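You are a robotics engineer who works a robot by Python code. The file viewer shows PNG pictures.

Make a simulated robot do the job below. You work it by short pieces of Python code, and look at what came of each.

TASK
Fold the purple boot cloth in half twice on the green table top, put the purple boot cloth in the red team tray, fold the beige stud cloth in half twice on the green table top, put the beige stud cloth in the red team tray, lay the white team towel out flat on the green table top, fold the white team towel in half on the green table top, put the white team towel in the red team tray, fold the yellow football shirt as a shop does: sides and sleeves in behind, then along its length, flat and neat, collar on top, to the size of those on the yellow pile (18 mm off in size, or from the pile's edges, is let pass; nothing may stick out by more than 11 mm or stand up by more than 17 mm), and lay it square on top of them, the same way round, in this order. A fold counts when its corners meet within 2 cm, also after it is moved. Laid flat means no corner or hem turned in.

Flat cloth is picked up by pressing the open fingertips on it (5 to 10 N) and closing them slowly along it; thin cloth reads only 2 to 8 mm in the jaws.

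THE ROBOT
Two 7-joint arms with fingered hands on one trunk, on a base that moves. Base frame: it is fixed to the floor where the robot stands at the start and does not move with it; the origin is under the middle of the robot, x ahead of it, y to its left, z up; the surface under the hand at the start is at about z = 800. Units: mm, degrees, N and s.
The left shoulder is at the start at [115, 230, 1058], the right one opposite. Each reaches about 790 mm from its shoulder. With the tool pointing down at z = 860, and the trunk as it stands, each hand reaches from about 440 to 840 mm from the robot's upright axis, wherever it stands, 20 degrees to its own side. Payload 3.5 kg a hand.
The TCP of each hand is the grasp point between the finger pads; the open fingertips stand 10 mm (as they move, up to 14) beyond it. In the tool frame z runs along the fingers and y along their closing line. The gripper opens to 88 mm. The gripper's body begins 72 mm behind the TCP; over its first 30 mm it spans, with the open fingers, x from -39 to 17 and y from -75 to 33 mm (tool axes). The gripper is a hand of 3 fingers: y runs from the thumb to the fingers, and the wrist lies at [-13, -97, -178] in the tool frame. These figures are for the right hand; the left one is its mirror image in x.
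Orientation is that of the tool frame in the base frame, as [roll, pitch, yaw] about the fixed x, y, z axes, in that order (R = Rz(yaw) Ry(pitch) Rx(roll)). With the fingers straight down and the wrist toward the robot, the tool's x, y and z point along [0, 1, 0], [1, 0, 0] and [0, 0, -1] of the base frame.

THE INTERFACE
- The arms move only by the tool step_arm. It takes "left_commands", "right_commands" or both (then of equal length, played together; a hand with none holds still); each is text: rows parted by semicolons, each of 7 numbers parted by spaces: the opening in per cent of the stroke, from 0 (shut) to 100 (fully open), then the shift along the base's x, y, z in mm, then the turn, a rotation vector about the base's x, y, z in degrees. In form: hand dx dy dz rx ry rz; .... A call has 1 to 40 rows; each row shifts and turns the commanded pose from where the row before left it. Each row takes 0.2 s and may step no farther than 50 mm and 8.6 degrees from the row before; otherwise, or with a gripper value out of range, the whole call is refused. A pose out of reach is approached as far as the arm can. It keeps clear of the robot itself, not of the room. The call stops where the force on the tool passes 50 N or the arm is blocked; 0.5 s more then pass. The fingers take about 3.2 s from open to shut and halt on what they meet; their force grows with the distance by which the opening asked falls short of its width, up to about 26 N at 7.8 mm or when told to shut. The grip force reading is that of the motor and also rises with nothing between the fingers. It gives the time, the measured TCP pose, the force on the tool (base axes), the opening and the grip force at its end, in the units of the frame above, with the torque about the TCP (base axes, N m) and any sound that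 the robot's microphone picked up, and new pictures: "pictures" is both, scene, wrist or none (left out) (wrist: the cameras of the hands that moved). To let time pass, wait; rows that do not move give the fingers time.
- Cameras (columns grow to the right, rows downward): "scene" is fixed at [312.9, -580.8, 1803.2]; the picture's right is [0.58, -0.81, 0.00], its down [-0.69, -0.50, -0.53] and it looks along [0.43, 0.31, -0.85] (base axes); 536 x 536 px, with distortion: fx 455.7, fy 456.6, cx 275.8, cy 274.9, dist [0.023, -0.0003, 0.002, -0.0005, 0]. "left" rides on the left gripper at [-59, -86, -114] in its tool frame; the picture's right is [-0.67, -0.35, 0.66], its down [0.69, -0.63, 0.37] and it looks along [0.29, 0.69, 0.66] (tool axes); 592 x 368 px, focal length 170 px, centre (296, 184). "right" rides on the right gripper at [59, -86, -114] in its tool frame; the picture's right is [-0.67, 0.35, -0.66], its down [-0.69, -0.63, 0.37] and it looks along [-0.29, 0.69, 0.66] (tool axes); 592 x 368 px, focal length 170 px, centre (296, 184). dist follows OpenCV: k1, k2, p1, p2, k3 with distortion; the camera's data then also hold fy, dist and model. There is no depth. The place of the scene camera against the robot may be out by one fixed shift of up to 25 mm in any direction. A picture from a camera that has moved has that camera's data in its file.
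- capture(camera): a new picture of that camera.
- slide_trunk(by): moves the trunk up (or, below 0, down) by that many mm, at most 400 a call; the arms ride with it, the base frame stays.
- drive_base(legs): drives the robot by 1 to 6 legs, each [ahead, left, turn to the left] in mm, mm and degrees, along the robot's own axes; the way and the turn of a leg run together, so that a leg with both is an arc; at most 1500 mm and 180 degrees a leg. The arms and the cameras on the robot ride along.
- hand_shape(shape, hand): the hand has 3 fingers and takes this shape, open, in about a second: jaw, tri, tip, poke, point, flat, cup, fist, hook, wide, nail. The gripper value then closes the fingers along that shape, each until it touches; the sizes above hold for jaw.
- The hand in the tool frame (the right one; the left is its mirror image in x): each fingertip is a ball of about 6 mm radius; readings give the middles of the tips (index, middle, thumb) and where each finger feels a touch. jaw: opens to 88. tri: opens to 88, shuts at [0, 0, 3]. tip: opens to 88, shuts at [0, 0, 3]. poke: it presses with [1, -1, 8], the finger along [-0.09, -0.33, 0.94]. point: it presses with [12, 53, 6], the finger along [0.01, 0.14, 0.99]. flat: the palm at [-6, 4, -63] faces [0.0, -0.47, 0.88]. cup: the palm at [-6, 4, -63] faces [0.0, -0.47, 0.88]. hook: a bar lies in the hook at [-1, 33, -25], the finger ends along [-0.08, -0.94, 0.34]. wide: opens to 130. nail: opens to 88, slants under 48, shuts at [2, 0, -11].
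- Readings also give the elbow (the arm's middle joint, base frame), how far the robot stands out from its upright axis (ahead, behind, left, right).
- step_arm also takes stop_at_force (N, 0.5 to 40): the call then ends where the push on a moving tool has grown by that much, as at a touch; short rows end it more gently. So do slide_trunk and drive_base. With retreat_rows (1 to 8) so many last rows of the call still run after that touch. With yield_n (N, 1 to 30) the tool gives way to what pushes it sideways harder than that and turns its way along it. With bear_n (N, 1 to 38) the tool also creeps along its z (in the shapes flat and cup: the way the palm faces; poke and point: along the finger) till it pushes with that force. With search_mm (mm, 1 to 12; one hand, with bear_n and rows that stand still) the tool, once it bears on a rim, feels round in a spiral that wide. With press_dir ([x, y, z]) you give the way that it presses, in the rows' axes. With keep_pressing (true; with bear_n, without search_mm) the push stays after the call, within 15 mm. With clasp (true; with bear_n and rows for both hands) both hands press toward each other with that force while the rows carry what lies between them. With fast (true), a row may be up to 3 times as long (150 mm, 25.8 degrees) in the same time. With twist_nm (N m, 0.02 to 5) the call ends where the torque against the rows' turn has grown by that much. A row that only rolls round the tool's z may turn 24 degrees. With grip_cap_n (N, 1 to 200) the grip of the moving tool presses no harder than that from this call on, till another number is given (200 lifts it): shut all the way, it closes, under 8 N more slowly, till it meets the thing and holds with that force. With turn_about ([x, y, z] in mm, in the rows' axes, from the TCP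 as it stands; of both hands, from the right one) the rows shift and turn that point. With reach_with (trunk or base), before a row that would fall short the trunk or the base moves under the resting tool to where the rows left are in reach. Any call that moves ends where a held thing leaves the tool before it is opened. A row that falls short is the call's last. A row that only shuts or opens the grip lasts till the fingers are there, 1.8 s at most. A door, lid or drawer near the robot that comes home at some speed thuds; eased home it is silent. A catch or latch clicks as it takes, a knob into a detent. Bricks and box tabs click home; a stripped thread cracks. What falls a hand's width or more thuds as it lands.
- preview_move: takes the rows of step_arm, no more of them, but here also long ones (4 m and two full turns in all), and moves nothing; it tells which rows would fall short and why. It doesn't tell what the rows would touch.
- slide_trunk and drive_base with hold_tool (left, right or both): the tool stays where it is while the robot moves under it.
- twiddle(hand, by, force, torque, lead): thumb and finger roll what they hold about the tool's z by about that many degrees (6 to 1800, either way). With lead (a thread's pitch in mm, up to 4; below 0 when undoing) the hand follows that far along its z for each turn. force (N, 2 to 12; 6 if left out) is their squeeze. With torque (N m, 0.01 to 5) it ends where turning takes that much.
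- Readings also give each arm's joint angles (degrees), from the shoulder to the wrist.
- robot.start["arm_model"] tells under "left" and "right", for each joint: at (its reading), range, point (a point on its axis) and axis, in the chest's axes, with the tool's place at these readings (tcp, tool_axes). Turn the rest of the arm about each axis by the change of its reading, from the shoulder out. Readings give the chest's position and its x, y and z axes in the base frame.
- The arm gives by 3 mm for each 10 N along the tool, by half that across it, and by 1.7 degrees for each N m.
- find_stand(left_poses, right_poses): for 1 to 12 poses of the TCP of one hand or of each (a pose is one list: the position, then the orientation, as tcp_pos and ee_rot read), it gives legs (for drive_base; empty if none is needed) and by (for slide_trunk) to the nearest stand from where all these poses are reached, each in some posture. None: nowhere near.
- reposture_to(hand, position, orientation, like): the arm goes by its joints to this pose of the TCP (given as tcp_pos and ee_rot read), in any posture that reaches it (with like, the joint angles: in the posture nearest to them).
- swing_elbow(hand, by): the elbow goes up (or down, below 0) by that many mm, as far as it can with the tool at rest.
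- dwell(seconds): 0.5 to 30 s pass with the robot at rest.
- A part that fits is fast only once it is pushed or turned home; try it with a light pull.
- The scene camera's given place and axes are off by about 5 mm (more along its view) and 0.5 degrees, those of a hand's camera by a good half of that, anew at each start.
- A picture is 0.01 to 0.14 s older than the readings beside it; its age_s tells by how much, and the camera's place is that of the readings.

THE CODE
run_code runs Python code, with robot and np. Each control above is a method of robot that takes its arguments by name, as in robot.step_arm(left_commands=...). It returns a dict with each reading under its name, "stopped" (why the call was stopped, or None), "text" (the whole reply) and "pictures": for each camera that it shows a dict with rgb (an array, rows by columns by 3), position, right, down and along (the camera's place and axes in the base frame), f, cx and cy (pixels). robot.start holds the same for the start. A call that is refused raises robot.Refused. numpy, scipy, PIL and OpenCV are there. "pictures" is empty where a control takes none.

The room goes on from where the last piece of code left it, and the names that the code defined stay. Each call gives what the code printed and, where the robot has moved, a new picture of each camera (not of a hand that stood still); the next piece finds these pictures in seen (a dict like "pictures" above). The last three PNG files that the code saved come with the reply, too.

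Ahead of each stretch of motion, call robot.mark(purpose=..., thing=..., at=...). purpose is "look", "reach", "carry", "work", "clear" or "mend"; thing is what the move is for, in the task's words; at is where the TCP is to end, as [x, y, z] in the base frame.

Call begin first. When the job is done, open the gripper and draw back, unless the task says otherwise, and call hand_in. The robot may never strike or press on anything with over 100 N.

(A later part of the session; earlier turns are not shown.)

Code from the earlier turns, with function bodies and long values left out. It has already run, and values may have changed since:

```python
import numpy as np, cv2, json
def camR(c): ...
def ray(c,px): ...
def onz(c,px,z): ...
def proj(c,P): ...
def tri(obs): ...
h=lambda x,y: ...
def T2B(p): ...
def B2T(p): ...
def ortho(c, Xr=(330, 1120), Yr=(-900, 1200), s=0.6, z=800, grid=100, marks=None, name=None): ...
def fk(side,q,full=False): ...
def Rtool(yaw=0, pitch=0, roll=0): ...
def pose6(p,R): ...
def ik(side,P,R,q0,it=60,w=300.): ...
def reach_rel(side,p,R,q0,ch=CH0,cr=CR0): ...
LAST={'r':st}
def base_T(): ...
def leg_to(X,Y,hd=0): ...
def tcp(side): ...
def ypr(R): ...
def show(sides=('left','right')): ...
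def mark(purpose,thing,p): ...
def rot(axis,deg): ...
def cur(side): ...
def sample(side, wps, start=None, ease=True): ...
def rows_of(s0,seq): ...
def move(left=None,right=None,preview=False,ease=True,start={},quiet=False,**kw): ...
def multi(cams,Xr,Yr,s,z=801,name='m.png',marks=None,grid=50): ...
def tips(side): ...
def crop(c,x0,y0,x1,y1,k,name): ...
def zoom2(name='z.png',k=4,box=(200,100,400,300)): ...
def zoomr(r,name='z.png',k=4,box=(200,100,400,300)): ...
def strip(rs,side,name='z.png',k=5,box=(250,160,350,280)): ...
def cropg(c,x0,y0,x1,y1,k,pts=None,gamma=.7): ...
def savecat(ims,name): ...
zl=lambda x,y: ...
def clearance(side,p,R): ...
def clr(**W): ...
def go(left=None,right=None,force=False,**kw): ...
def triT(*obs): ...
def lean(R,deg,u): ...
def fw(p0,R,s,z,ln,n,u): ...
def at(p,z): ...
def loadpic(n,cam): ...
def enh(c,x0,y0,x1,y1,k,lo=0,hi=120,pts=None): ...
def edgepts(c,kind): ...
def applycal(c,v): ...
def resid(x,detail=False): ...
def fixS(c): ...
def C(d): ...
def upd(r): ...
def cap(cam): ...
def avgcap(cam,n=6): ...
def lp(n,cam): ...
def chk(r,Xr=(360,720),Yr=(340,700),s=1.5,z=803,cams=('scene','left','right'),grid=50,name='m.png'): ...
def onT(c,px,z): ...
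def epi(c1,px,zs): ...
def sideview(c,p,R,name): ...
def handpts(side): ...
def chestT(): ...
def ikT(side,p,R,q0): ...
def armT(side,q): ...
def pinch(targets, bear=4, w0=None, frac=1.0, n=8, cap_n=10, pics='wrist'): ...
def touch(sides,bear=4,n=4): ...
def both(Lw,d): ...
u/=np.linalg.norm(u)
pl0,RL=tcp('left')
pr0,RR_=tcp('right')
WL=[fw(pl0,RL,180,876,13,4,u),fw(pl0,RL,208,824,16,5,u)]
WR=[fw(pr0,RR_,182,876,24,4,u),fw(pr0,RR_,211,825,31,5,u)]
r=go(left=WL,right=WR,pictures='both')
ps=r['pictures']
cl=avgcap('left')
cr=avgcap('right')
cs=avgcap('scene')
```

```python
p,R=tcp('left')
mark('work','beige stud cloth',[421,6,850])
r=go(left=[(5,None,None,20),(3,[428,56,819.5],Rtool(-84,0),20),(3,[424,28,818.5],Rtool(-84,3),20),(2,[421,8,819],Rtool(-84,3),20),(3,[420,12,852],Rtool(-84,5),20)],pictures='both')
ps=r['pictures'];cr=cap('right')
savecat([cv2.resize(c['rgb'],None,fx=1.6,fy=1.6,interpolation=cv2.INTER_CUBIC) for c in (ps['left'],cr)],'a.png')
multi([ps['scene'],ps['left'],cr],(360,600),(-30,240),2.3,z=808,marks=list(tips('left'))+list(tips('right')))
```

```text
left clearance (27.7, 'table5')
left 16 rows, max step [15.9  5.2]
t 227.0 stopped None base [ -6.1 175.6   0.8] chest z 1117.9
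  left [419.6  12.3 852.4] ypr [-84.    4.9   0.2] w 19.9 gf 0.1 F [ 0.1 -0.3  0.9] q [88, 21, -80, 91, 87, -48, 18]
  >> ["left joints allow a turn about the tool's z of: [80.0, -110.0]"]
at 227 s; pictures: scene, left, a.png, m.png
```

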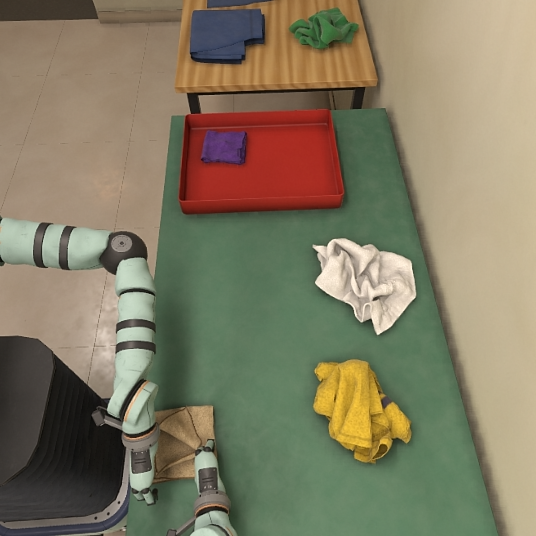

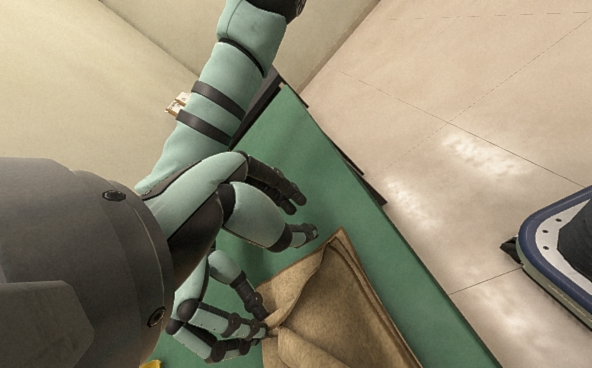

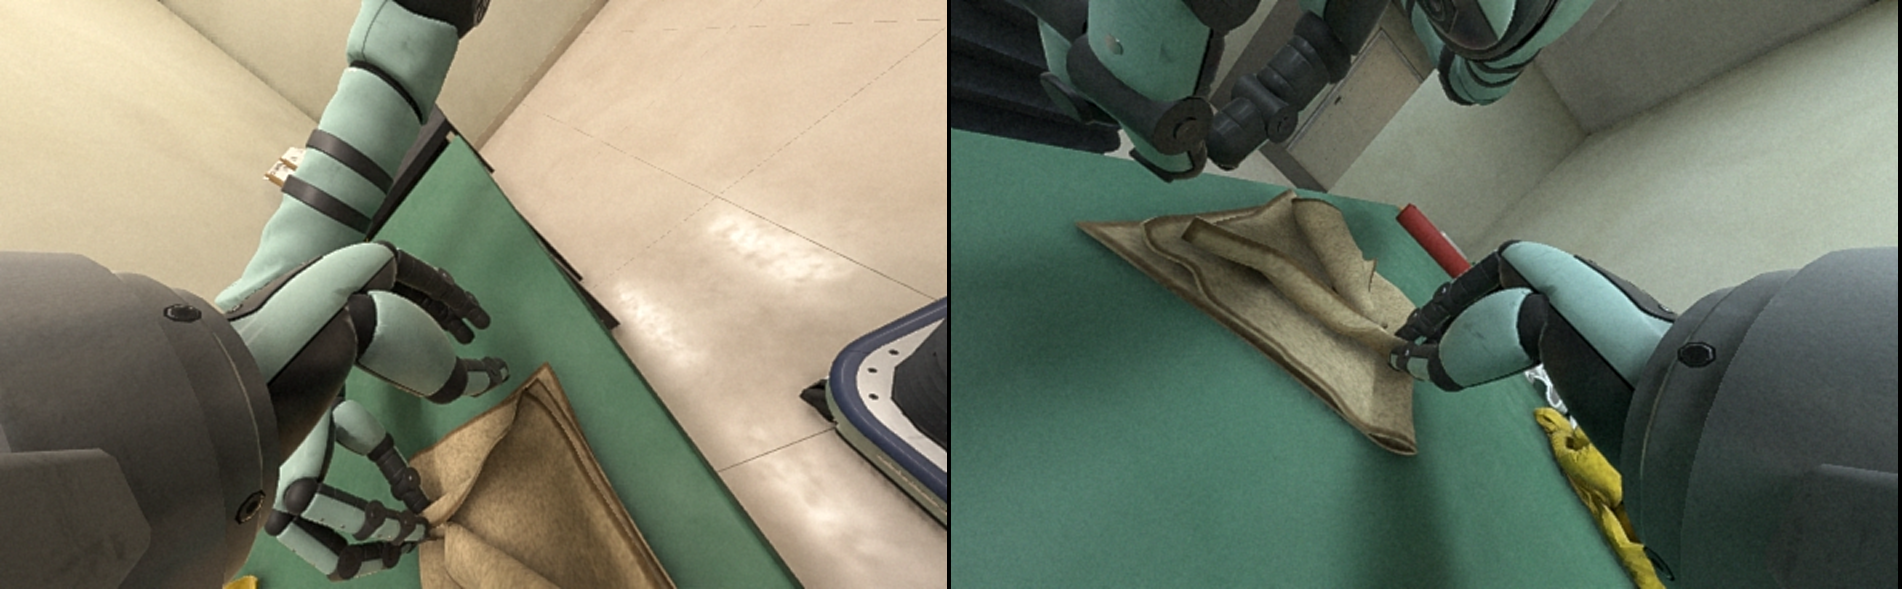

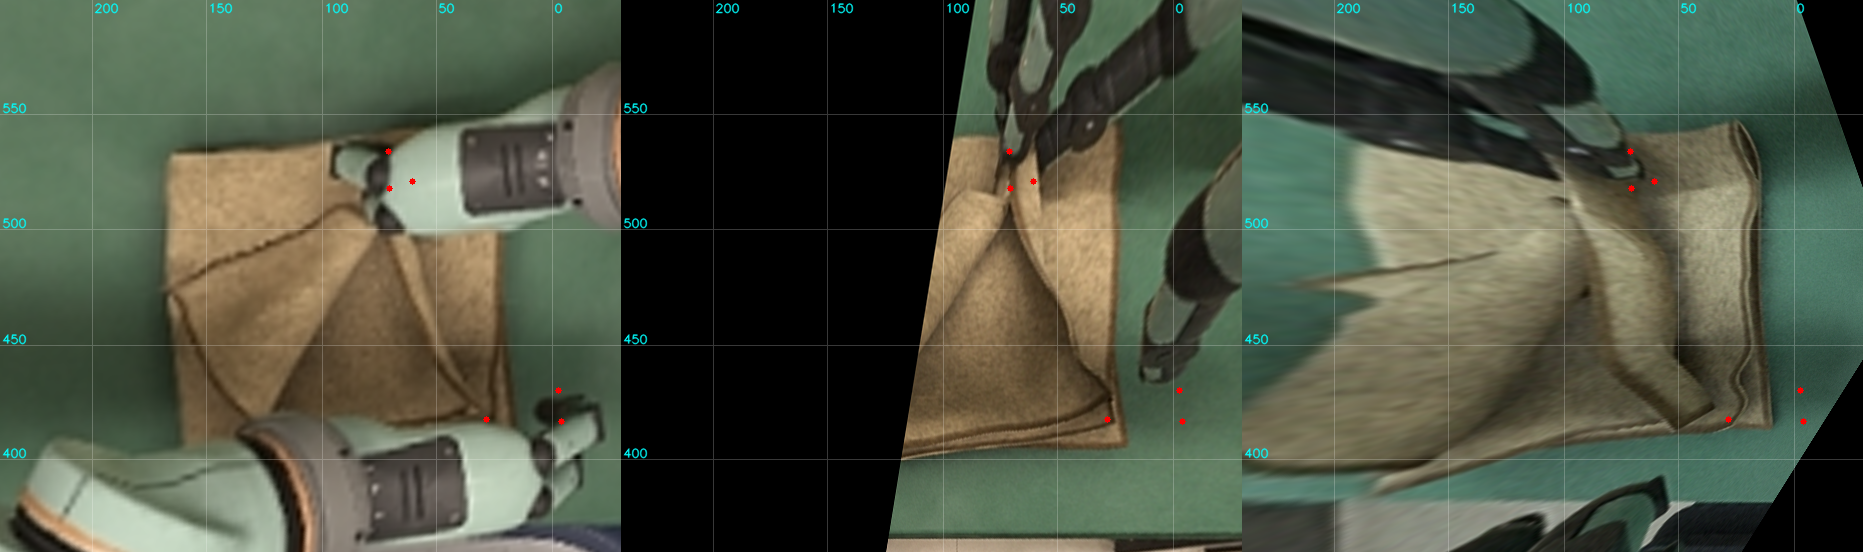

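```python
mark('reach','beige stud cloth',[458,182,836])
r=go(left=[(4,[432,100,872],Rtool(-80,18),22),(4,[452,180,858],Rtool(-76,30),22),(2,[457,184,838],Rtool(-76,30),22)],pictures='both')
cl=avgcap('left');cr=avgcap('right');cs=avgcap('scene')
print(tips('left').round(1))
savecat([cropg(cl,230,130,400,290,5),cropg(cr,200,100,310,210,7)],'a.png')
savecat([cropg(cs,140,385,225,480,9)],'b.png')
```

```text
left clearance (44.9, 'table4')
left 10 rows, max step [29.9  3.4]
t 230.0 stopped None base [ -6.1 175.6   0.8] chest z 1117.9
  left [457.6 184.  837.9] ypr [-75.8  29.9  -0.3] w 21.4 gf 0.1 F [-2.2 -1.8  2.2] q [58, 53, -66, 107, 105, -20, -33]
  >> ["left joints allow a turn about the tool's z of: [230.0, 0.0]"]
[[457.  166.2 843.9]
 [470.2 170.7 843.4]
 [454.3 196.9 827.5]]
at 230 s; pictures: scene, left, a.png, b.png
```

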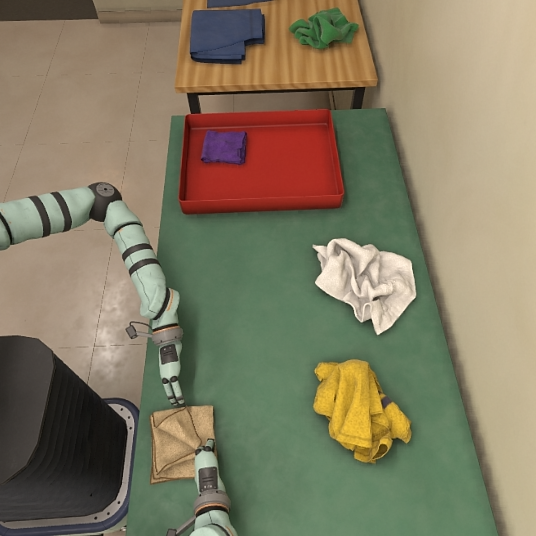

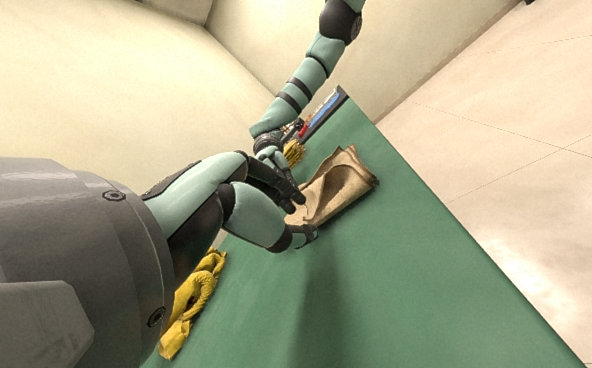

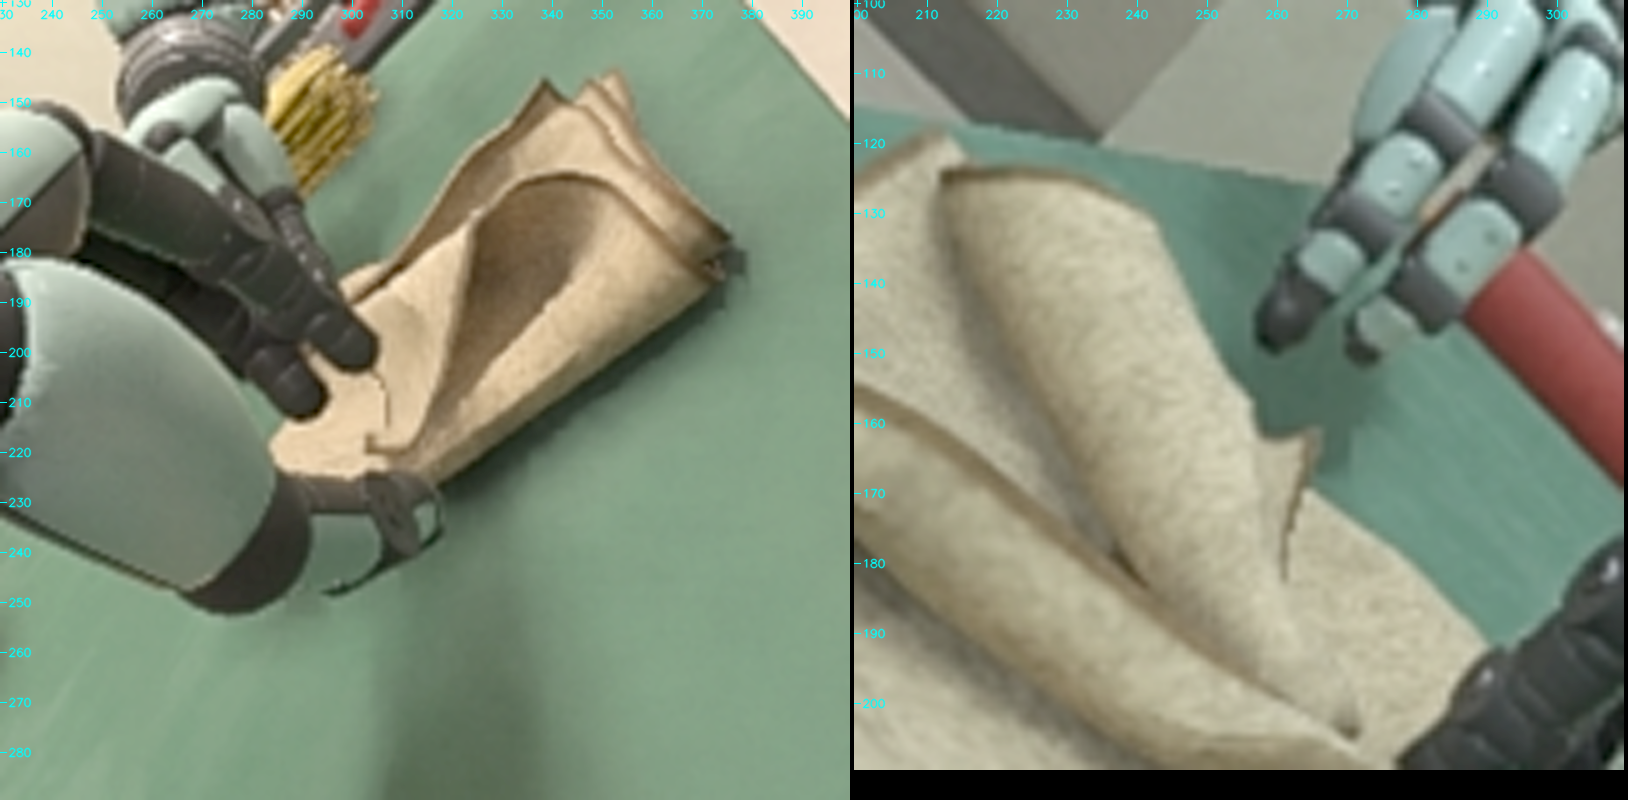

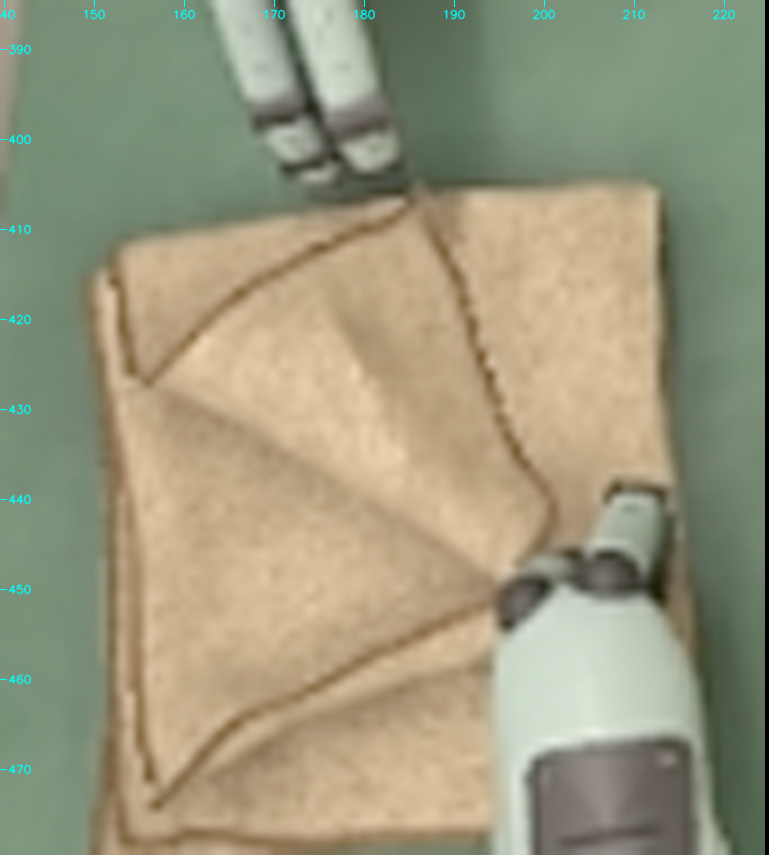

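```python
def epi(c1,pts1,c2,curve2,zs=np.arange(800,860,.25)):
    cu=np.array(curve2,float); dense=np.concatenate([np.linspace(cu[i],cu[i+1],40) for i in range(len(cu)-1)])
    out=[]
    for px in pts1:
        P=np.array([np.ravel(onT(c1,px,z)) for z in zs]); uv=proj(fixS(c2),T2B(P))
        d=np.linalg.norm(uv[:,None]-dense[None],axis=2).min(1); i=d.argmin(); out.append(P[i]); print(px,P[i].round(1),d[i].round(2))
    return np.array(out)
print('tip',triT((cl,(303,217)),(cr,(265.3,160.8)),(cs,(186,405))))
E=epi(cl,[(307,219),(312,218),(316,208),(320,195),(323,182),(326,172),(333,166),(343,164),(352,168)],cs,[(186,405.5),(184,408),(180,409.8),(175,411.9),(170,414.8),(166,417.3),(161,422),(156,427),(154,424),(152,413)])
print(triT((cl,(338,146)),(cs,(157,474.3))))
```

```text
tip ([476.0, 164.5, 822.2], [[-0.8, 1.4], [0.1, -0.3], [-0.5, 0.6]])
(307, 219) [473.8 162.9 817.5] 0.03
(312, 218) [470. 161. 814.] 0.1
(316, 208) [460.3 155.9 818.2] 0.01
(320, 195) [449.1 148.9 824.2] 0.09
(323, 182) [439.2 141.  830.5] 0.16
(326, 172) [432.  132.5 834. ] 0.1
(333, 166) [424.1 125.7 831.8] 0.13
(343, 164) [415.6 123.6 825.5] 0.04
(352, 168) [410.3 130.1 818.2] 0.05
([425.8, 30.7, 818.8], [[-0.0, 0.0], [-0.0, 0.0]])
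at 230 s; pictures: none, as the robot has not moved
```

```python
print(LAST['r']['left_fingertips'])
def from_thumb(pt,R,w): return np.array(pt,float)-R@np.array([0,-(w/2+6),2.8])
R1=Rtool(-88,30);R2=Rtool(-93,30)
W=[(3,from_thumb([441,168,819.5],R1,36),R1,36),(3,from_thumb([442,140,819],R2,36),R2,36),(3,from_thumb([457,141,819.5],R2,36),R2,36)]
for w in W: print(w[1].round(1))
p=move(left=W,preview=True)
```

```text
[[-5.0, 17.8, 3.3], [8.9, 16.6, 3.1], [-0.1, -16.7, 2.4]]
[441.7 148.6 833.9]
[441.  120.6 833.4]
[456.  121.6 833.9]
left 9 rows, max step [16.7  4. ]
every row is in reach
left fingertips at the last pose, as now bent (base frame): [[362.0, -286.0, 838.0], [371.0, -297.0, 839.0], [390.0, -273.0, 823.0]]
at 230 s; pictures: scene
```

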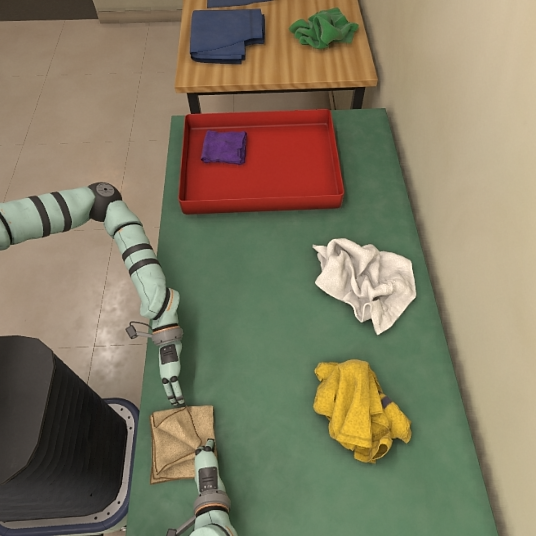

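```python
mark('reach','beige stud cloth',W[-1][1])
r=go(left=W,pictures='both')
cl=avgcap('left');cr=avgcap('right');cs=avgcap('scene')
print(tips('left').round(1))
savecat([cropg(cl,240,140,400,300,5),cropg(cr,180,100,310,215,7)],'a.png')
```

```text
left clearance (40.3, 'table4')
left 9 rows, max step [16.7  4. ]
t 232.4 stopped None base [ -6.1 175.6   0.8] chest z 1118.4
  left [455.  121.4 833.4] ypr [-93.   29.9   0.1] w 34.7 gf 0.0 F [-1.7 -0.6 -1. ] q [60, 37, -61, 91, 127, -43, -51]
  >> ["left joints allow a turn about the tool's z of: [210.0, -20.0]"]
[[449.2  98.3 842.1]
 [462.7  97.7 842.3]
 [455.7 141.3 819.7]]
at 232 s; pictures: scene, left, a.png
```

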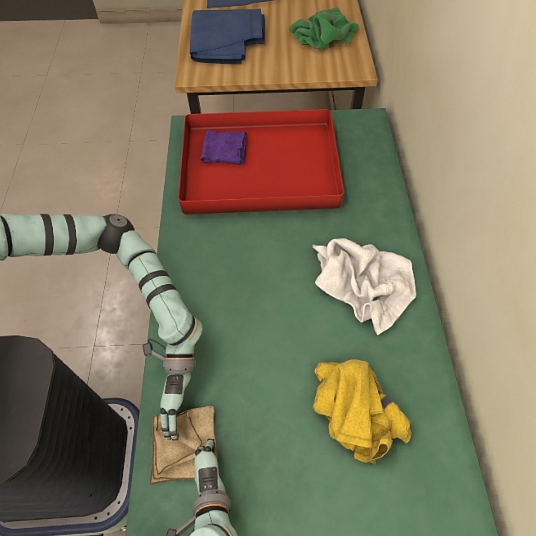

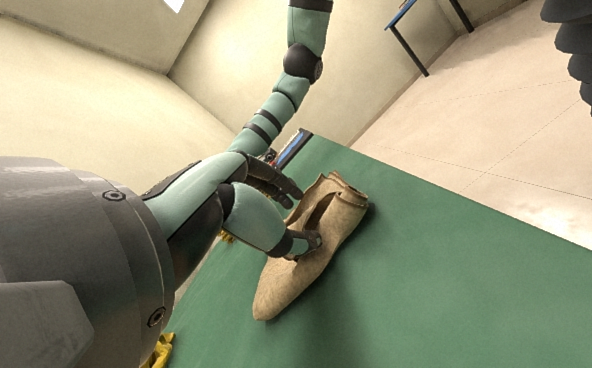

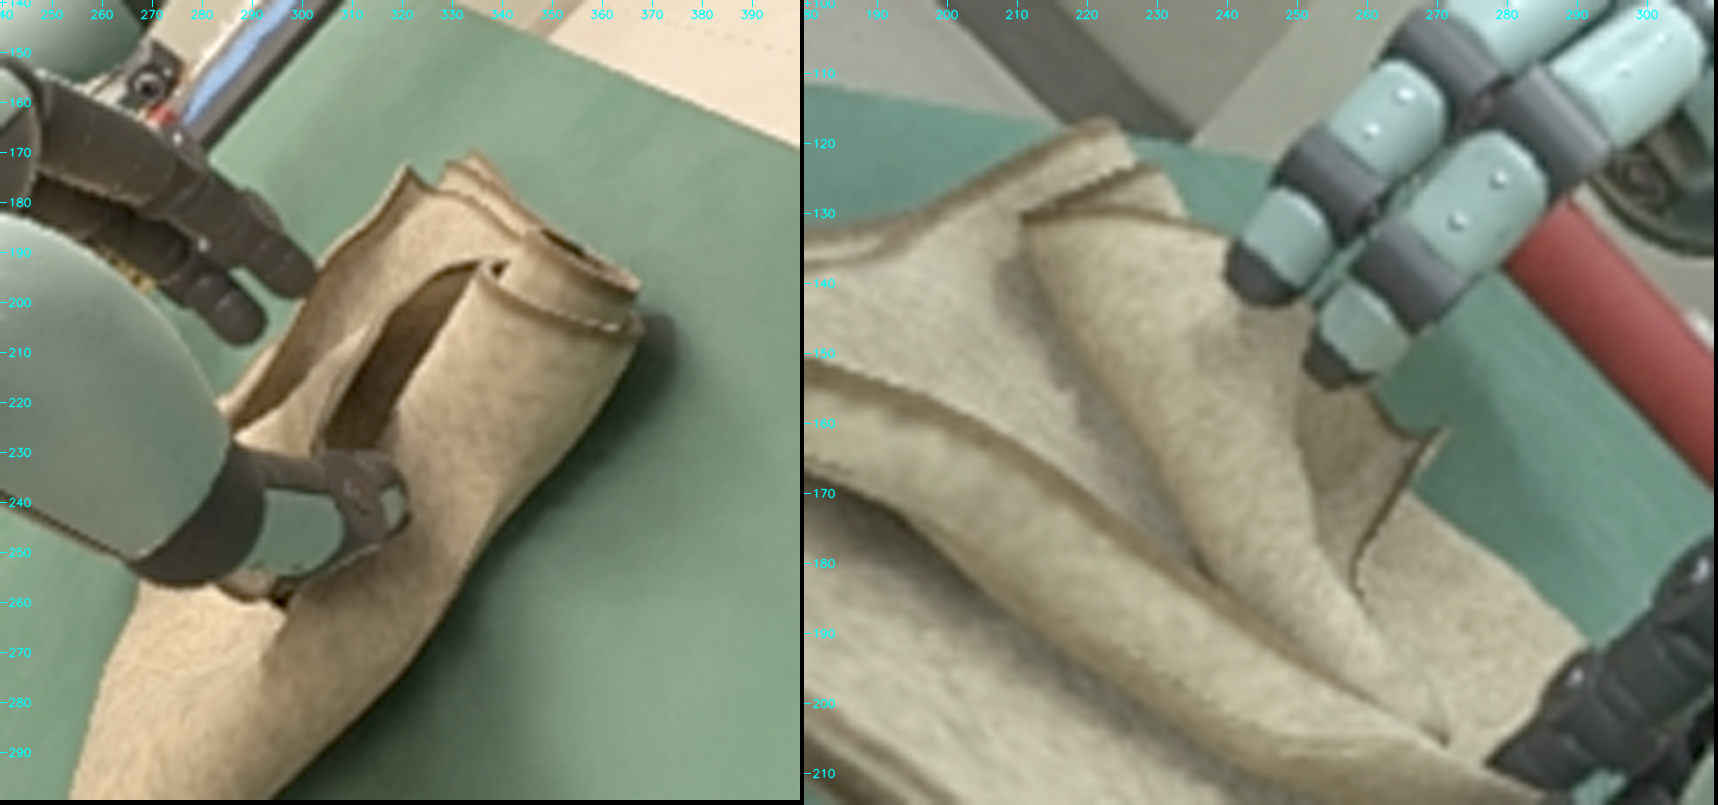

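```python
savecat([cropg(cs,140,395,225,490,9,pts=tips('left')),cropg(cl,270,190,350,285,9,pts=tips('left'))],'b.png')
print('tip',triT((cl,(297,260)),(cr,(271.5,160.5))))
E=epi(cl,[(305,229),(306,221),(310,212),(315,204),(322,196),(333,191)],cr,[(271.5,160.5),(266,162.5),(262,158),(255,147),(245,137),(236,131.5),(222,129.5),(211,130.5)])
print(triT((cl,(321,173)),(cr,(147,141))))
```

```text
tip ([476.9, 156.1, 826.0], [[-8.2, 2.0], [-4.8, -0.5]])
(305, 229) [453.5 144.1 830.2] 0.15
(306, 221) [450.2 138.3 831.8] 0.12
(310, 212) [443.9 133.5 832.8] 0.08
(315, 204) [437.3 128.9 832.8] 0.18
(322, 196) [429.9 121.3 830.2] 0.08
(333, 191) [421.5 112.5 822.5] 0.13
([424.7, 29.4, 816.8], [[-0.0, 0.0], [-0.0, -0.1]])
at 232 s; pictures: b.png
```

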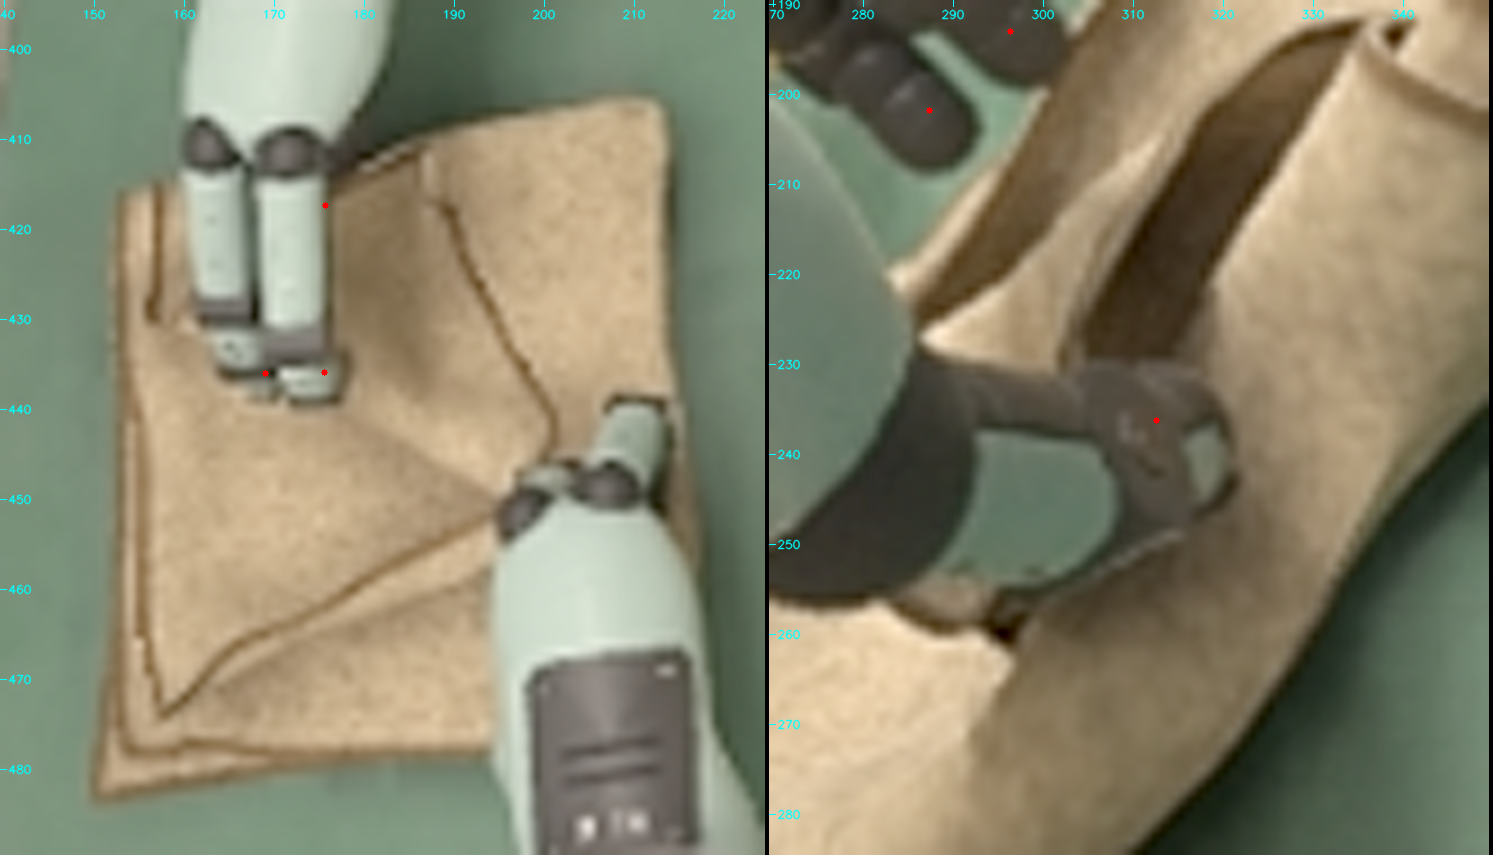

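```python
mark('work','beige stud cloth',[455,118,862])
r=move(left=[(8,from_thumb([459,140,822],R2,4),R2,(36,0)),(3,None,None,0)],ease=False,grip_cap_n=8)
r=go(left=[(4,[452,116,862],Rtool(-98,14),0)],pictures='both')
cl=avgcap('left');cr=avgcap('right');cs=avgcap('scene')
print(tips('left').round(1))
savecat([cropg(cl,240,140,420,320,4),cropg(cr,120,70,310,240,5)],'a.png')
```

```text
left 11 rows, max step [1.8 0. ]
t 235.1 stopped None base [ -6.1 175.6   0.8] chest z 1118.4
  left [458.9 134.8 828.7] ypr [-92.9  29.9   0.1] w 0.0 gf 8.2 F [-0.4  0.6  0.9] q [59, 38, -59, 91, 128, -45, -53]
  >> ["left joints allow a turn about the tool's z of: [200.0, -20.0]"]
left clearance (44.1, 'table4')
left 4 rows, max step [13.4  4.2]
t 236.6 stopped None base [ -6.1 175.6   0.8] chest z 1118.7
  left [452.8 115.9 861.9] ypr [-98.   14.2   0. ] w 0.0 gf 7.8 F [-0.5  0.   1.3] q [78, 38, -72, 92, 122, -49, -33]
  >> ["left joints allow a turn about the tool's z of: [220.0, -20.0]"]
[[446.8 112.6 860.3]
 [462.5 112.8 858.3]
 [453.6 121.7 857.4]]
at 237 s; pictures: scene, left, a.png
```

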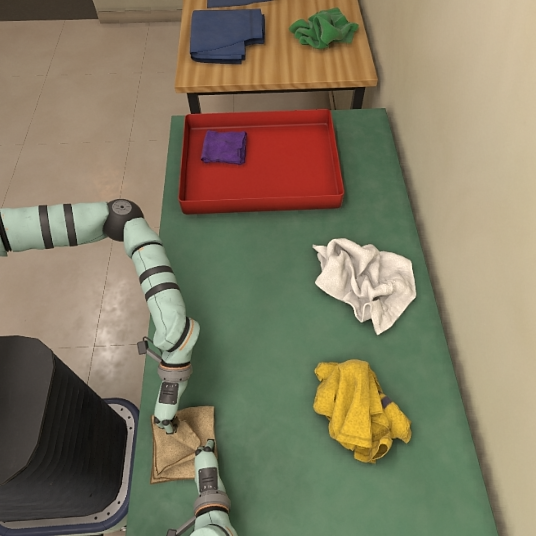

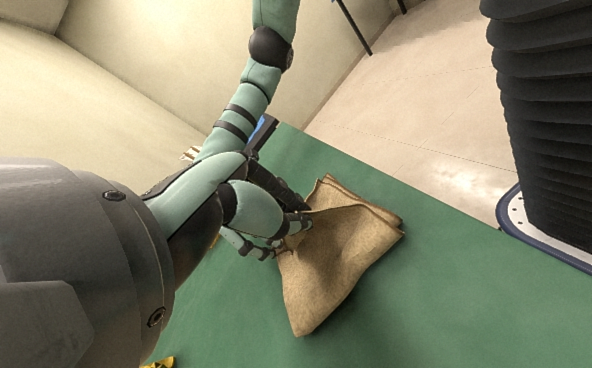

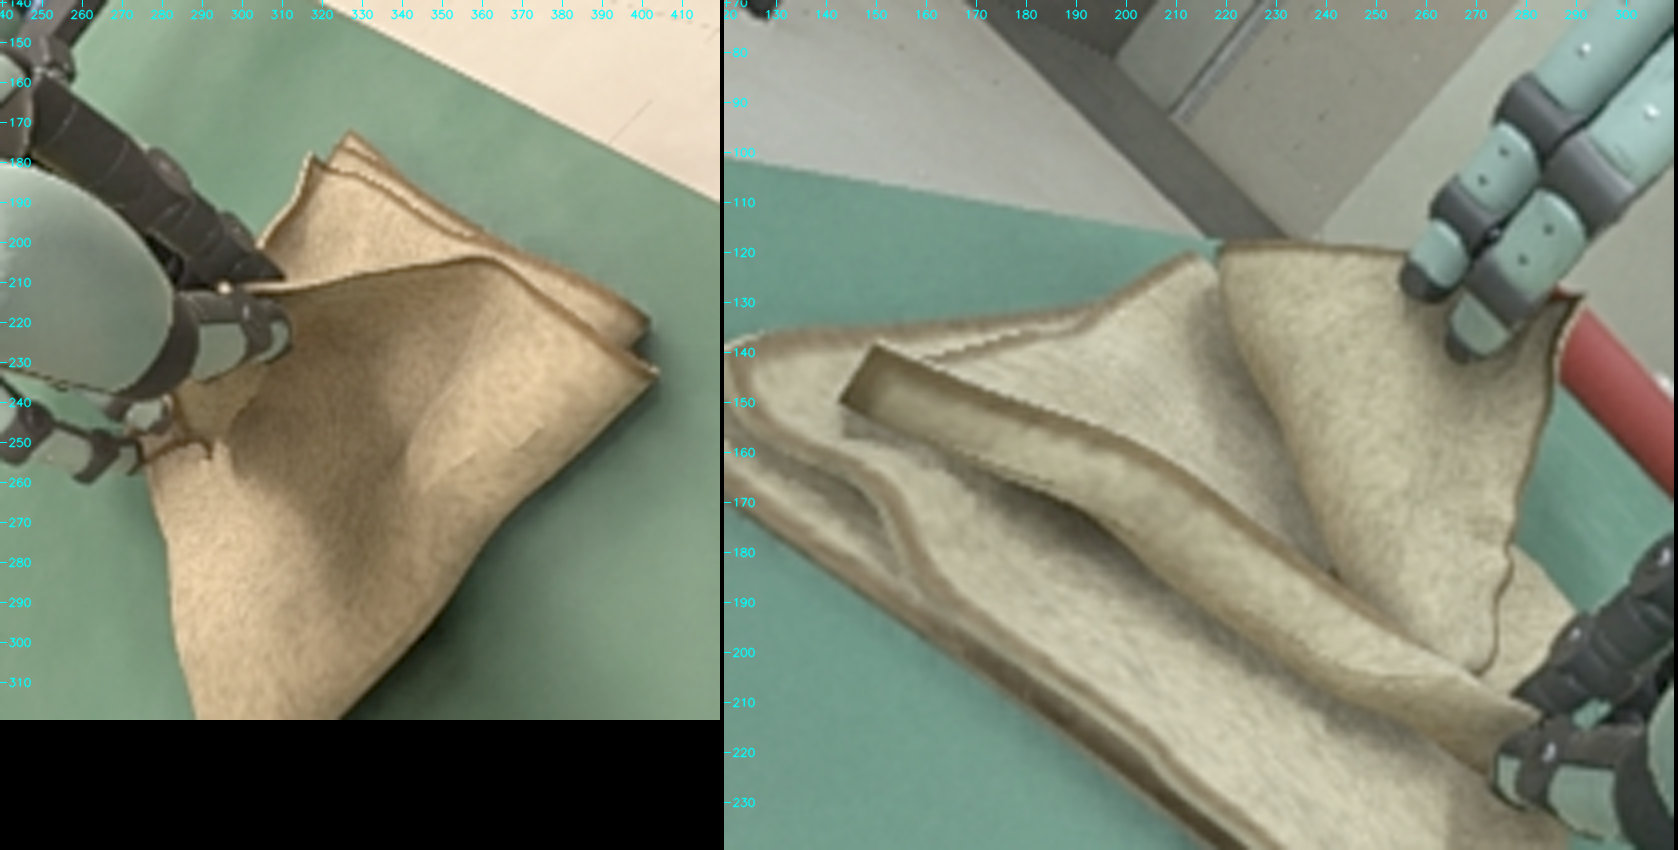

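```python
pr,Rr=tcp('right')
mark('work','beige stud cloth',[534,-5,860])
r=go(left=[(4,[438,88,858],Rtool(-104,2),0)],right=[(4,at(pr+7*u,824),Rtool(93.5,26),0)])
r=go(right=[(5,None,None,18),(4,[526,54,821.5],Rtool(93.5,2),18),(4,[531,22,820],Rtool(93.5,-3),18),(2,[533,2,820],Rtool(93.5,-3),18),(3,[538,-8,858],Rtool(93.5,0),18)],pictures='both')
cl=avgcap('left');cr=avgcap('right');cs=avgcap('scene')
savecat([cv2.resize(c['rgb'],None,fx=1.6,fy=1.6,interpolation=cv2.INTER_CUBIC) for c in (cl,cr)],'a.png')
multi([cs,cl,cr],(360,600),(-30,240),2.3,z=808,marks=list(tips('left'))+list(tips('right')))
```

```text
left clearance (73.2, 'table5')
right clearance (32.0, 'table4')
left 4 rows, max step [10.9  3.4]
right 4 rows, max step [2.4 1.4]
t 238.4 stopped None base [ -6.1 175.6   0.8] chest z 1118.6
  left [437.3  88.  858.1] ypr [-1.041e+02  1.900e+00 -1.000e-01] w 0.0 gf 7.2 F [ 0.  -1.9  2.3] q [88, 30, -79, 88, 120, -57, -23]
  right [524.6  60.5 824. ] ypr [93.4 26.1  0.3] w 0.0 gf 10.2 F [-0.5  0.3  2. ] q [52, 45, -41, 75, 143, -77, -58]
  >> ["left joints allow a turn about the tool's z of: [110.0, -140.0]", "right joints allow a turn about the tool's z of: [50.0, -190.0]"]
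right clearance (32.2, 'table5')
right 18 rows, max step [18.8  6. ]
t 243.1 stopped None base [ -6.1 175.6   0.8] chest z 1118.6
  right [538.4  -7.8 857.3] ypr [93.6 -0.1 -0.4] w 19.9 gf 0.2 F [0.6 0.3 0.8] q [65, 56, -52, 82, 131, -84, -39]
  >> ["right joints allow a turn about the tool's z of: [150.0, -70.0]"]
at 243 s; pictures: scene, right, left, a.png, m.png
```

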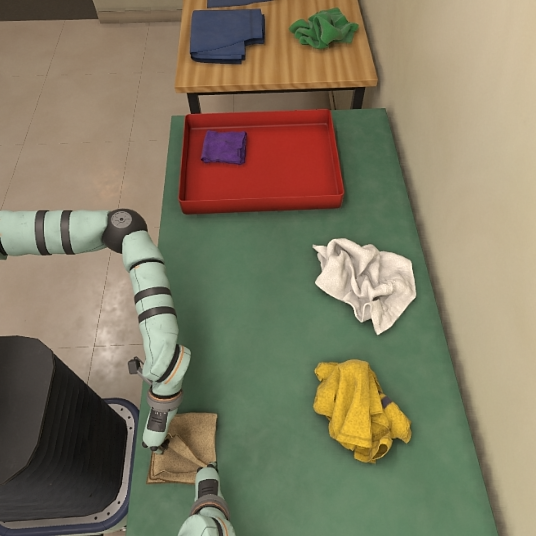

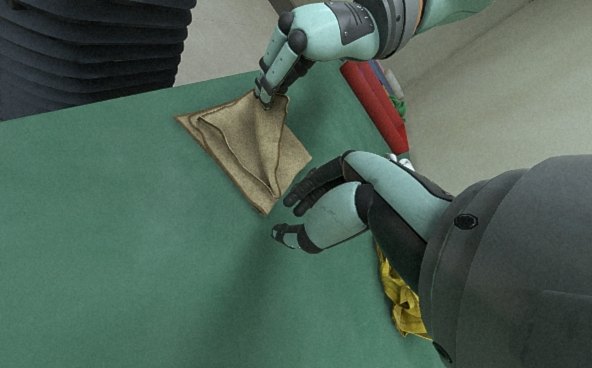

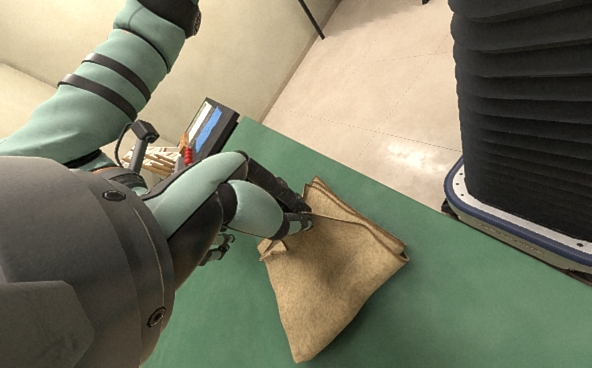

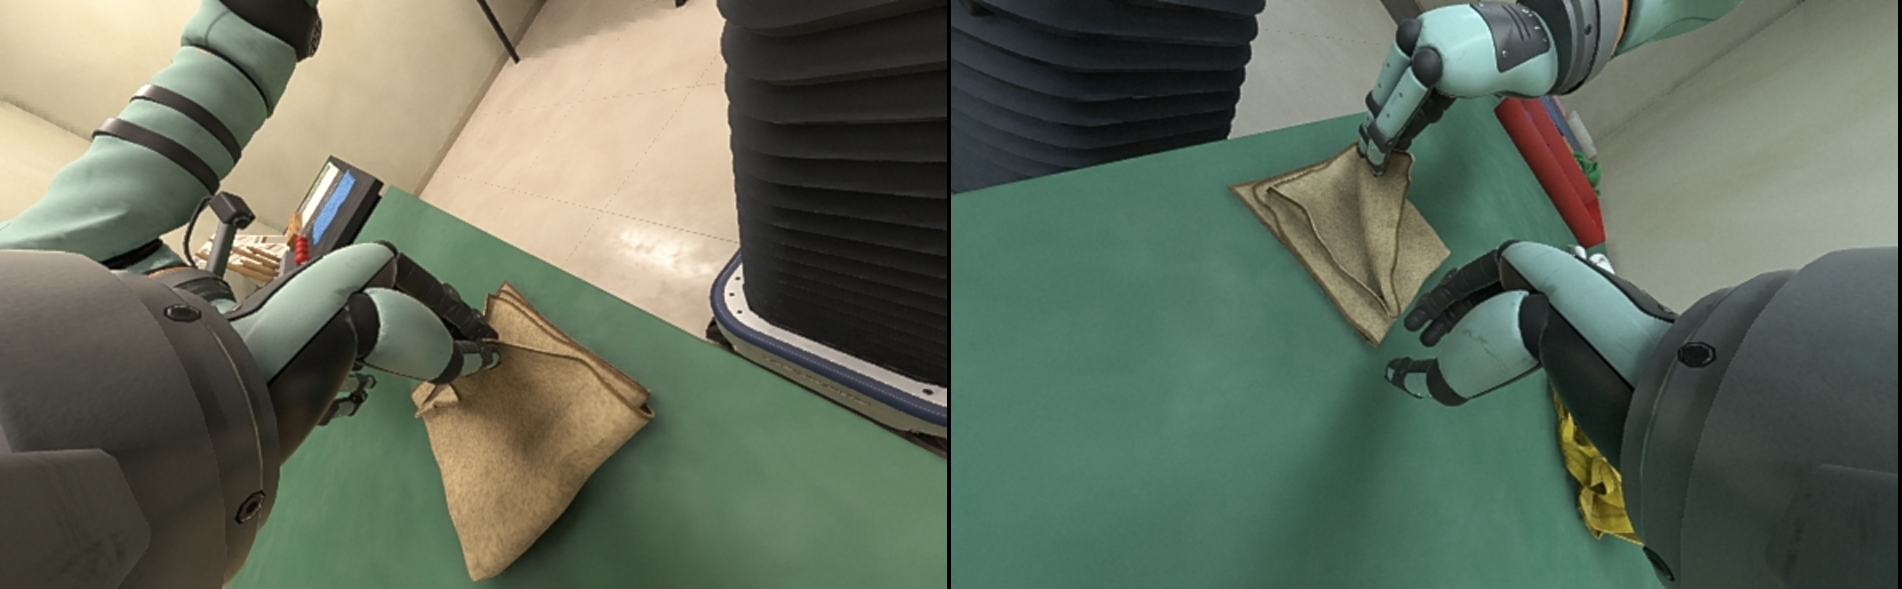

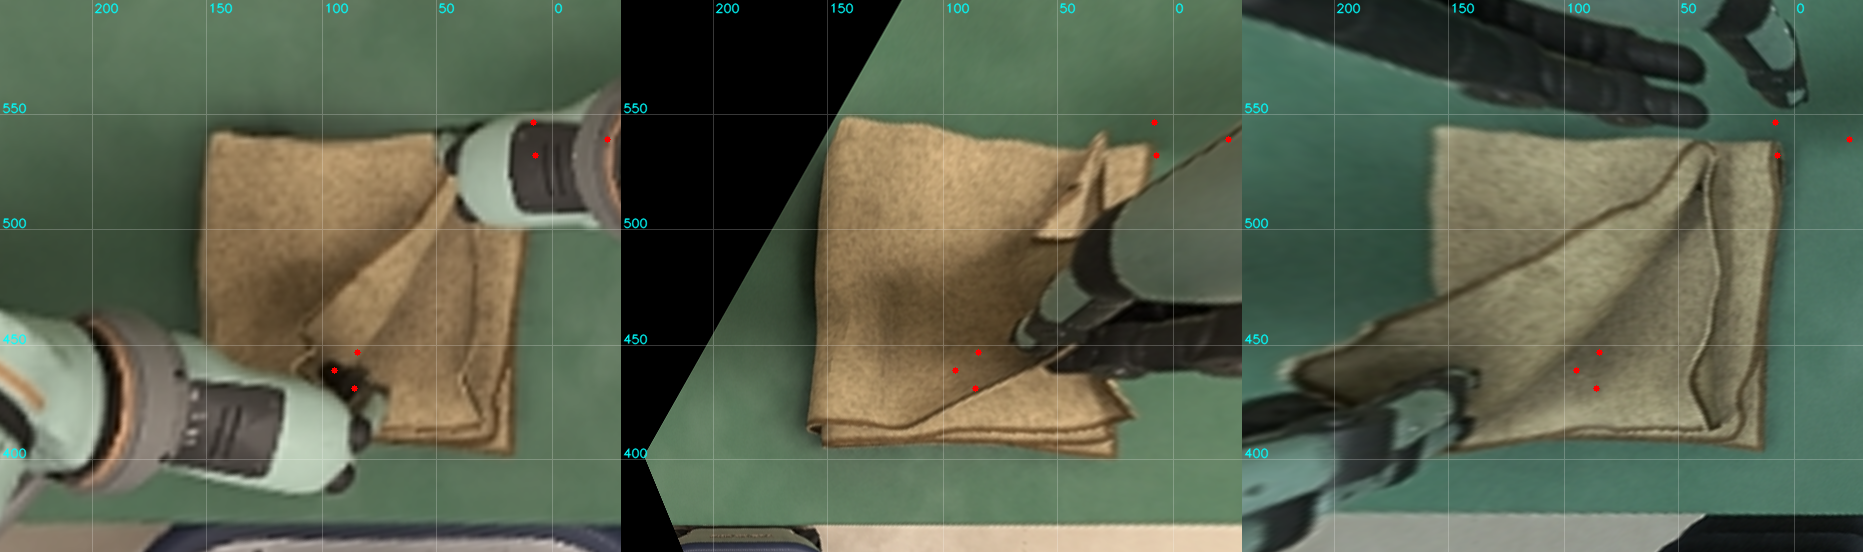

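```python
W=[(5,[426,66,846],Rtool(-135,-6),0),(5,[414,48,824],Rtool(-165,-14),0)]
p=move(left=W,right=[(6,[560,-20,880],Rtool(85,5),18)],preview=True)
q=np.array(LAST['r']['left_joint angles'])
for w in W:
    o=ikT('left',w[1],w[2],q); print(o)
```

```text
left 10 rows, max step [8.1 6.4]
right 6 rows, max step [8.1 1.7]
every row is in reach
left fingertips at the last pose, as now bent (base frame): [[297.0, -288.0, 821.0], [291.0, -302.0, 820.0], [302.0, -298.0, 823.0]]
right fingertips at the last pose, as now bent (base frame): [[343.0, -438.0, 879.0], [351.0, -450.0, 879.0], [320.0, -459.0, 877.0]]
(array([ 91.52151033,  15.44232735, -78.62662125,  69.31471521,
       136.13264573, -81.94464429, -47.04671214]), np.float64(0.04220279037087739))
(array([ 93.79757276,   3.6673743 , -80.44629043,  58.73119731,
       137.06575816, -97.61118024, -65.49155168]), np.float64(0.6089768683407364))
at 243 s; pictures: scene
```

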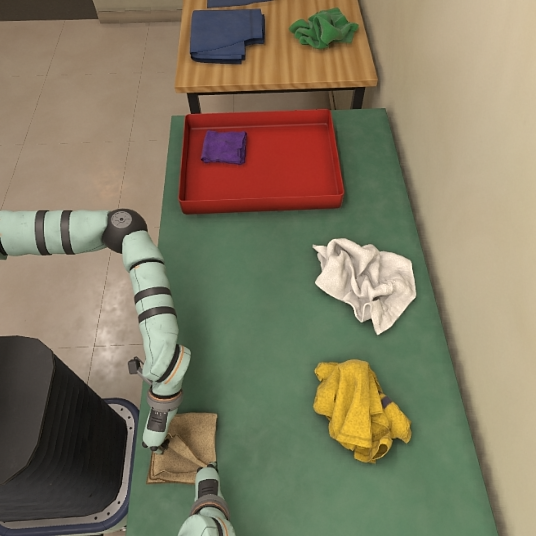

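```python
W=[(5,[428,68,846],Rtool(-130,-4),0),(5,[419,51,825],Rtool(-156,-9),0)]
mark('work','beige stud cloth',W[-1][1])
r=go(left=W,pictures='both')
cl=avgcap('left');cr=avgcap('right');cs=avgcap('scene')
savecat([cropg(cl,220,130,420,330,4),cropg(cr,160,70,330,230,5)],'a.png')
multi([cs,cl,cr],(360,600),(-30,240),2.3,z=811,marks=list(tips('left'))+list(tips('right')))
```

```text
left clearance (33.4, 'table5')
left 10 rows, max step [7.5 5.3]
t 245.5 stopped None base [ -6.1 175.6   0.8] chest z 1118.6
  left [419.   50.7 825.4] ypr [-156.3   -8.7   -0.4] w 0.0 gf 8.1 F [-0.9  1.5  1.3] q [91, 6, -77, 58, 139, -98, -60]
  >> ["left joints allow a turn about the tool's z of: [30.0, -170.0]"]
at 246 s; pictures: scene, left, a.png, m.png
```

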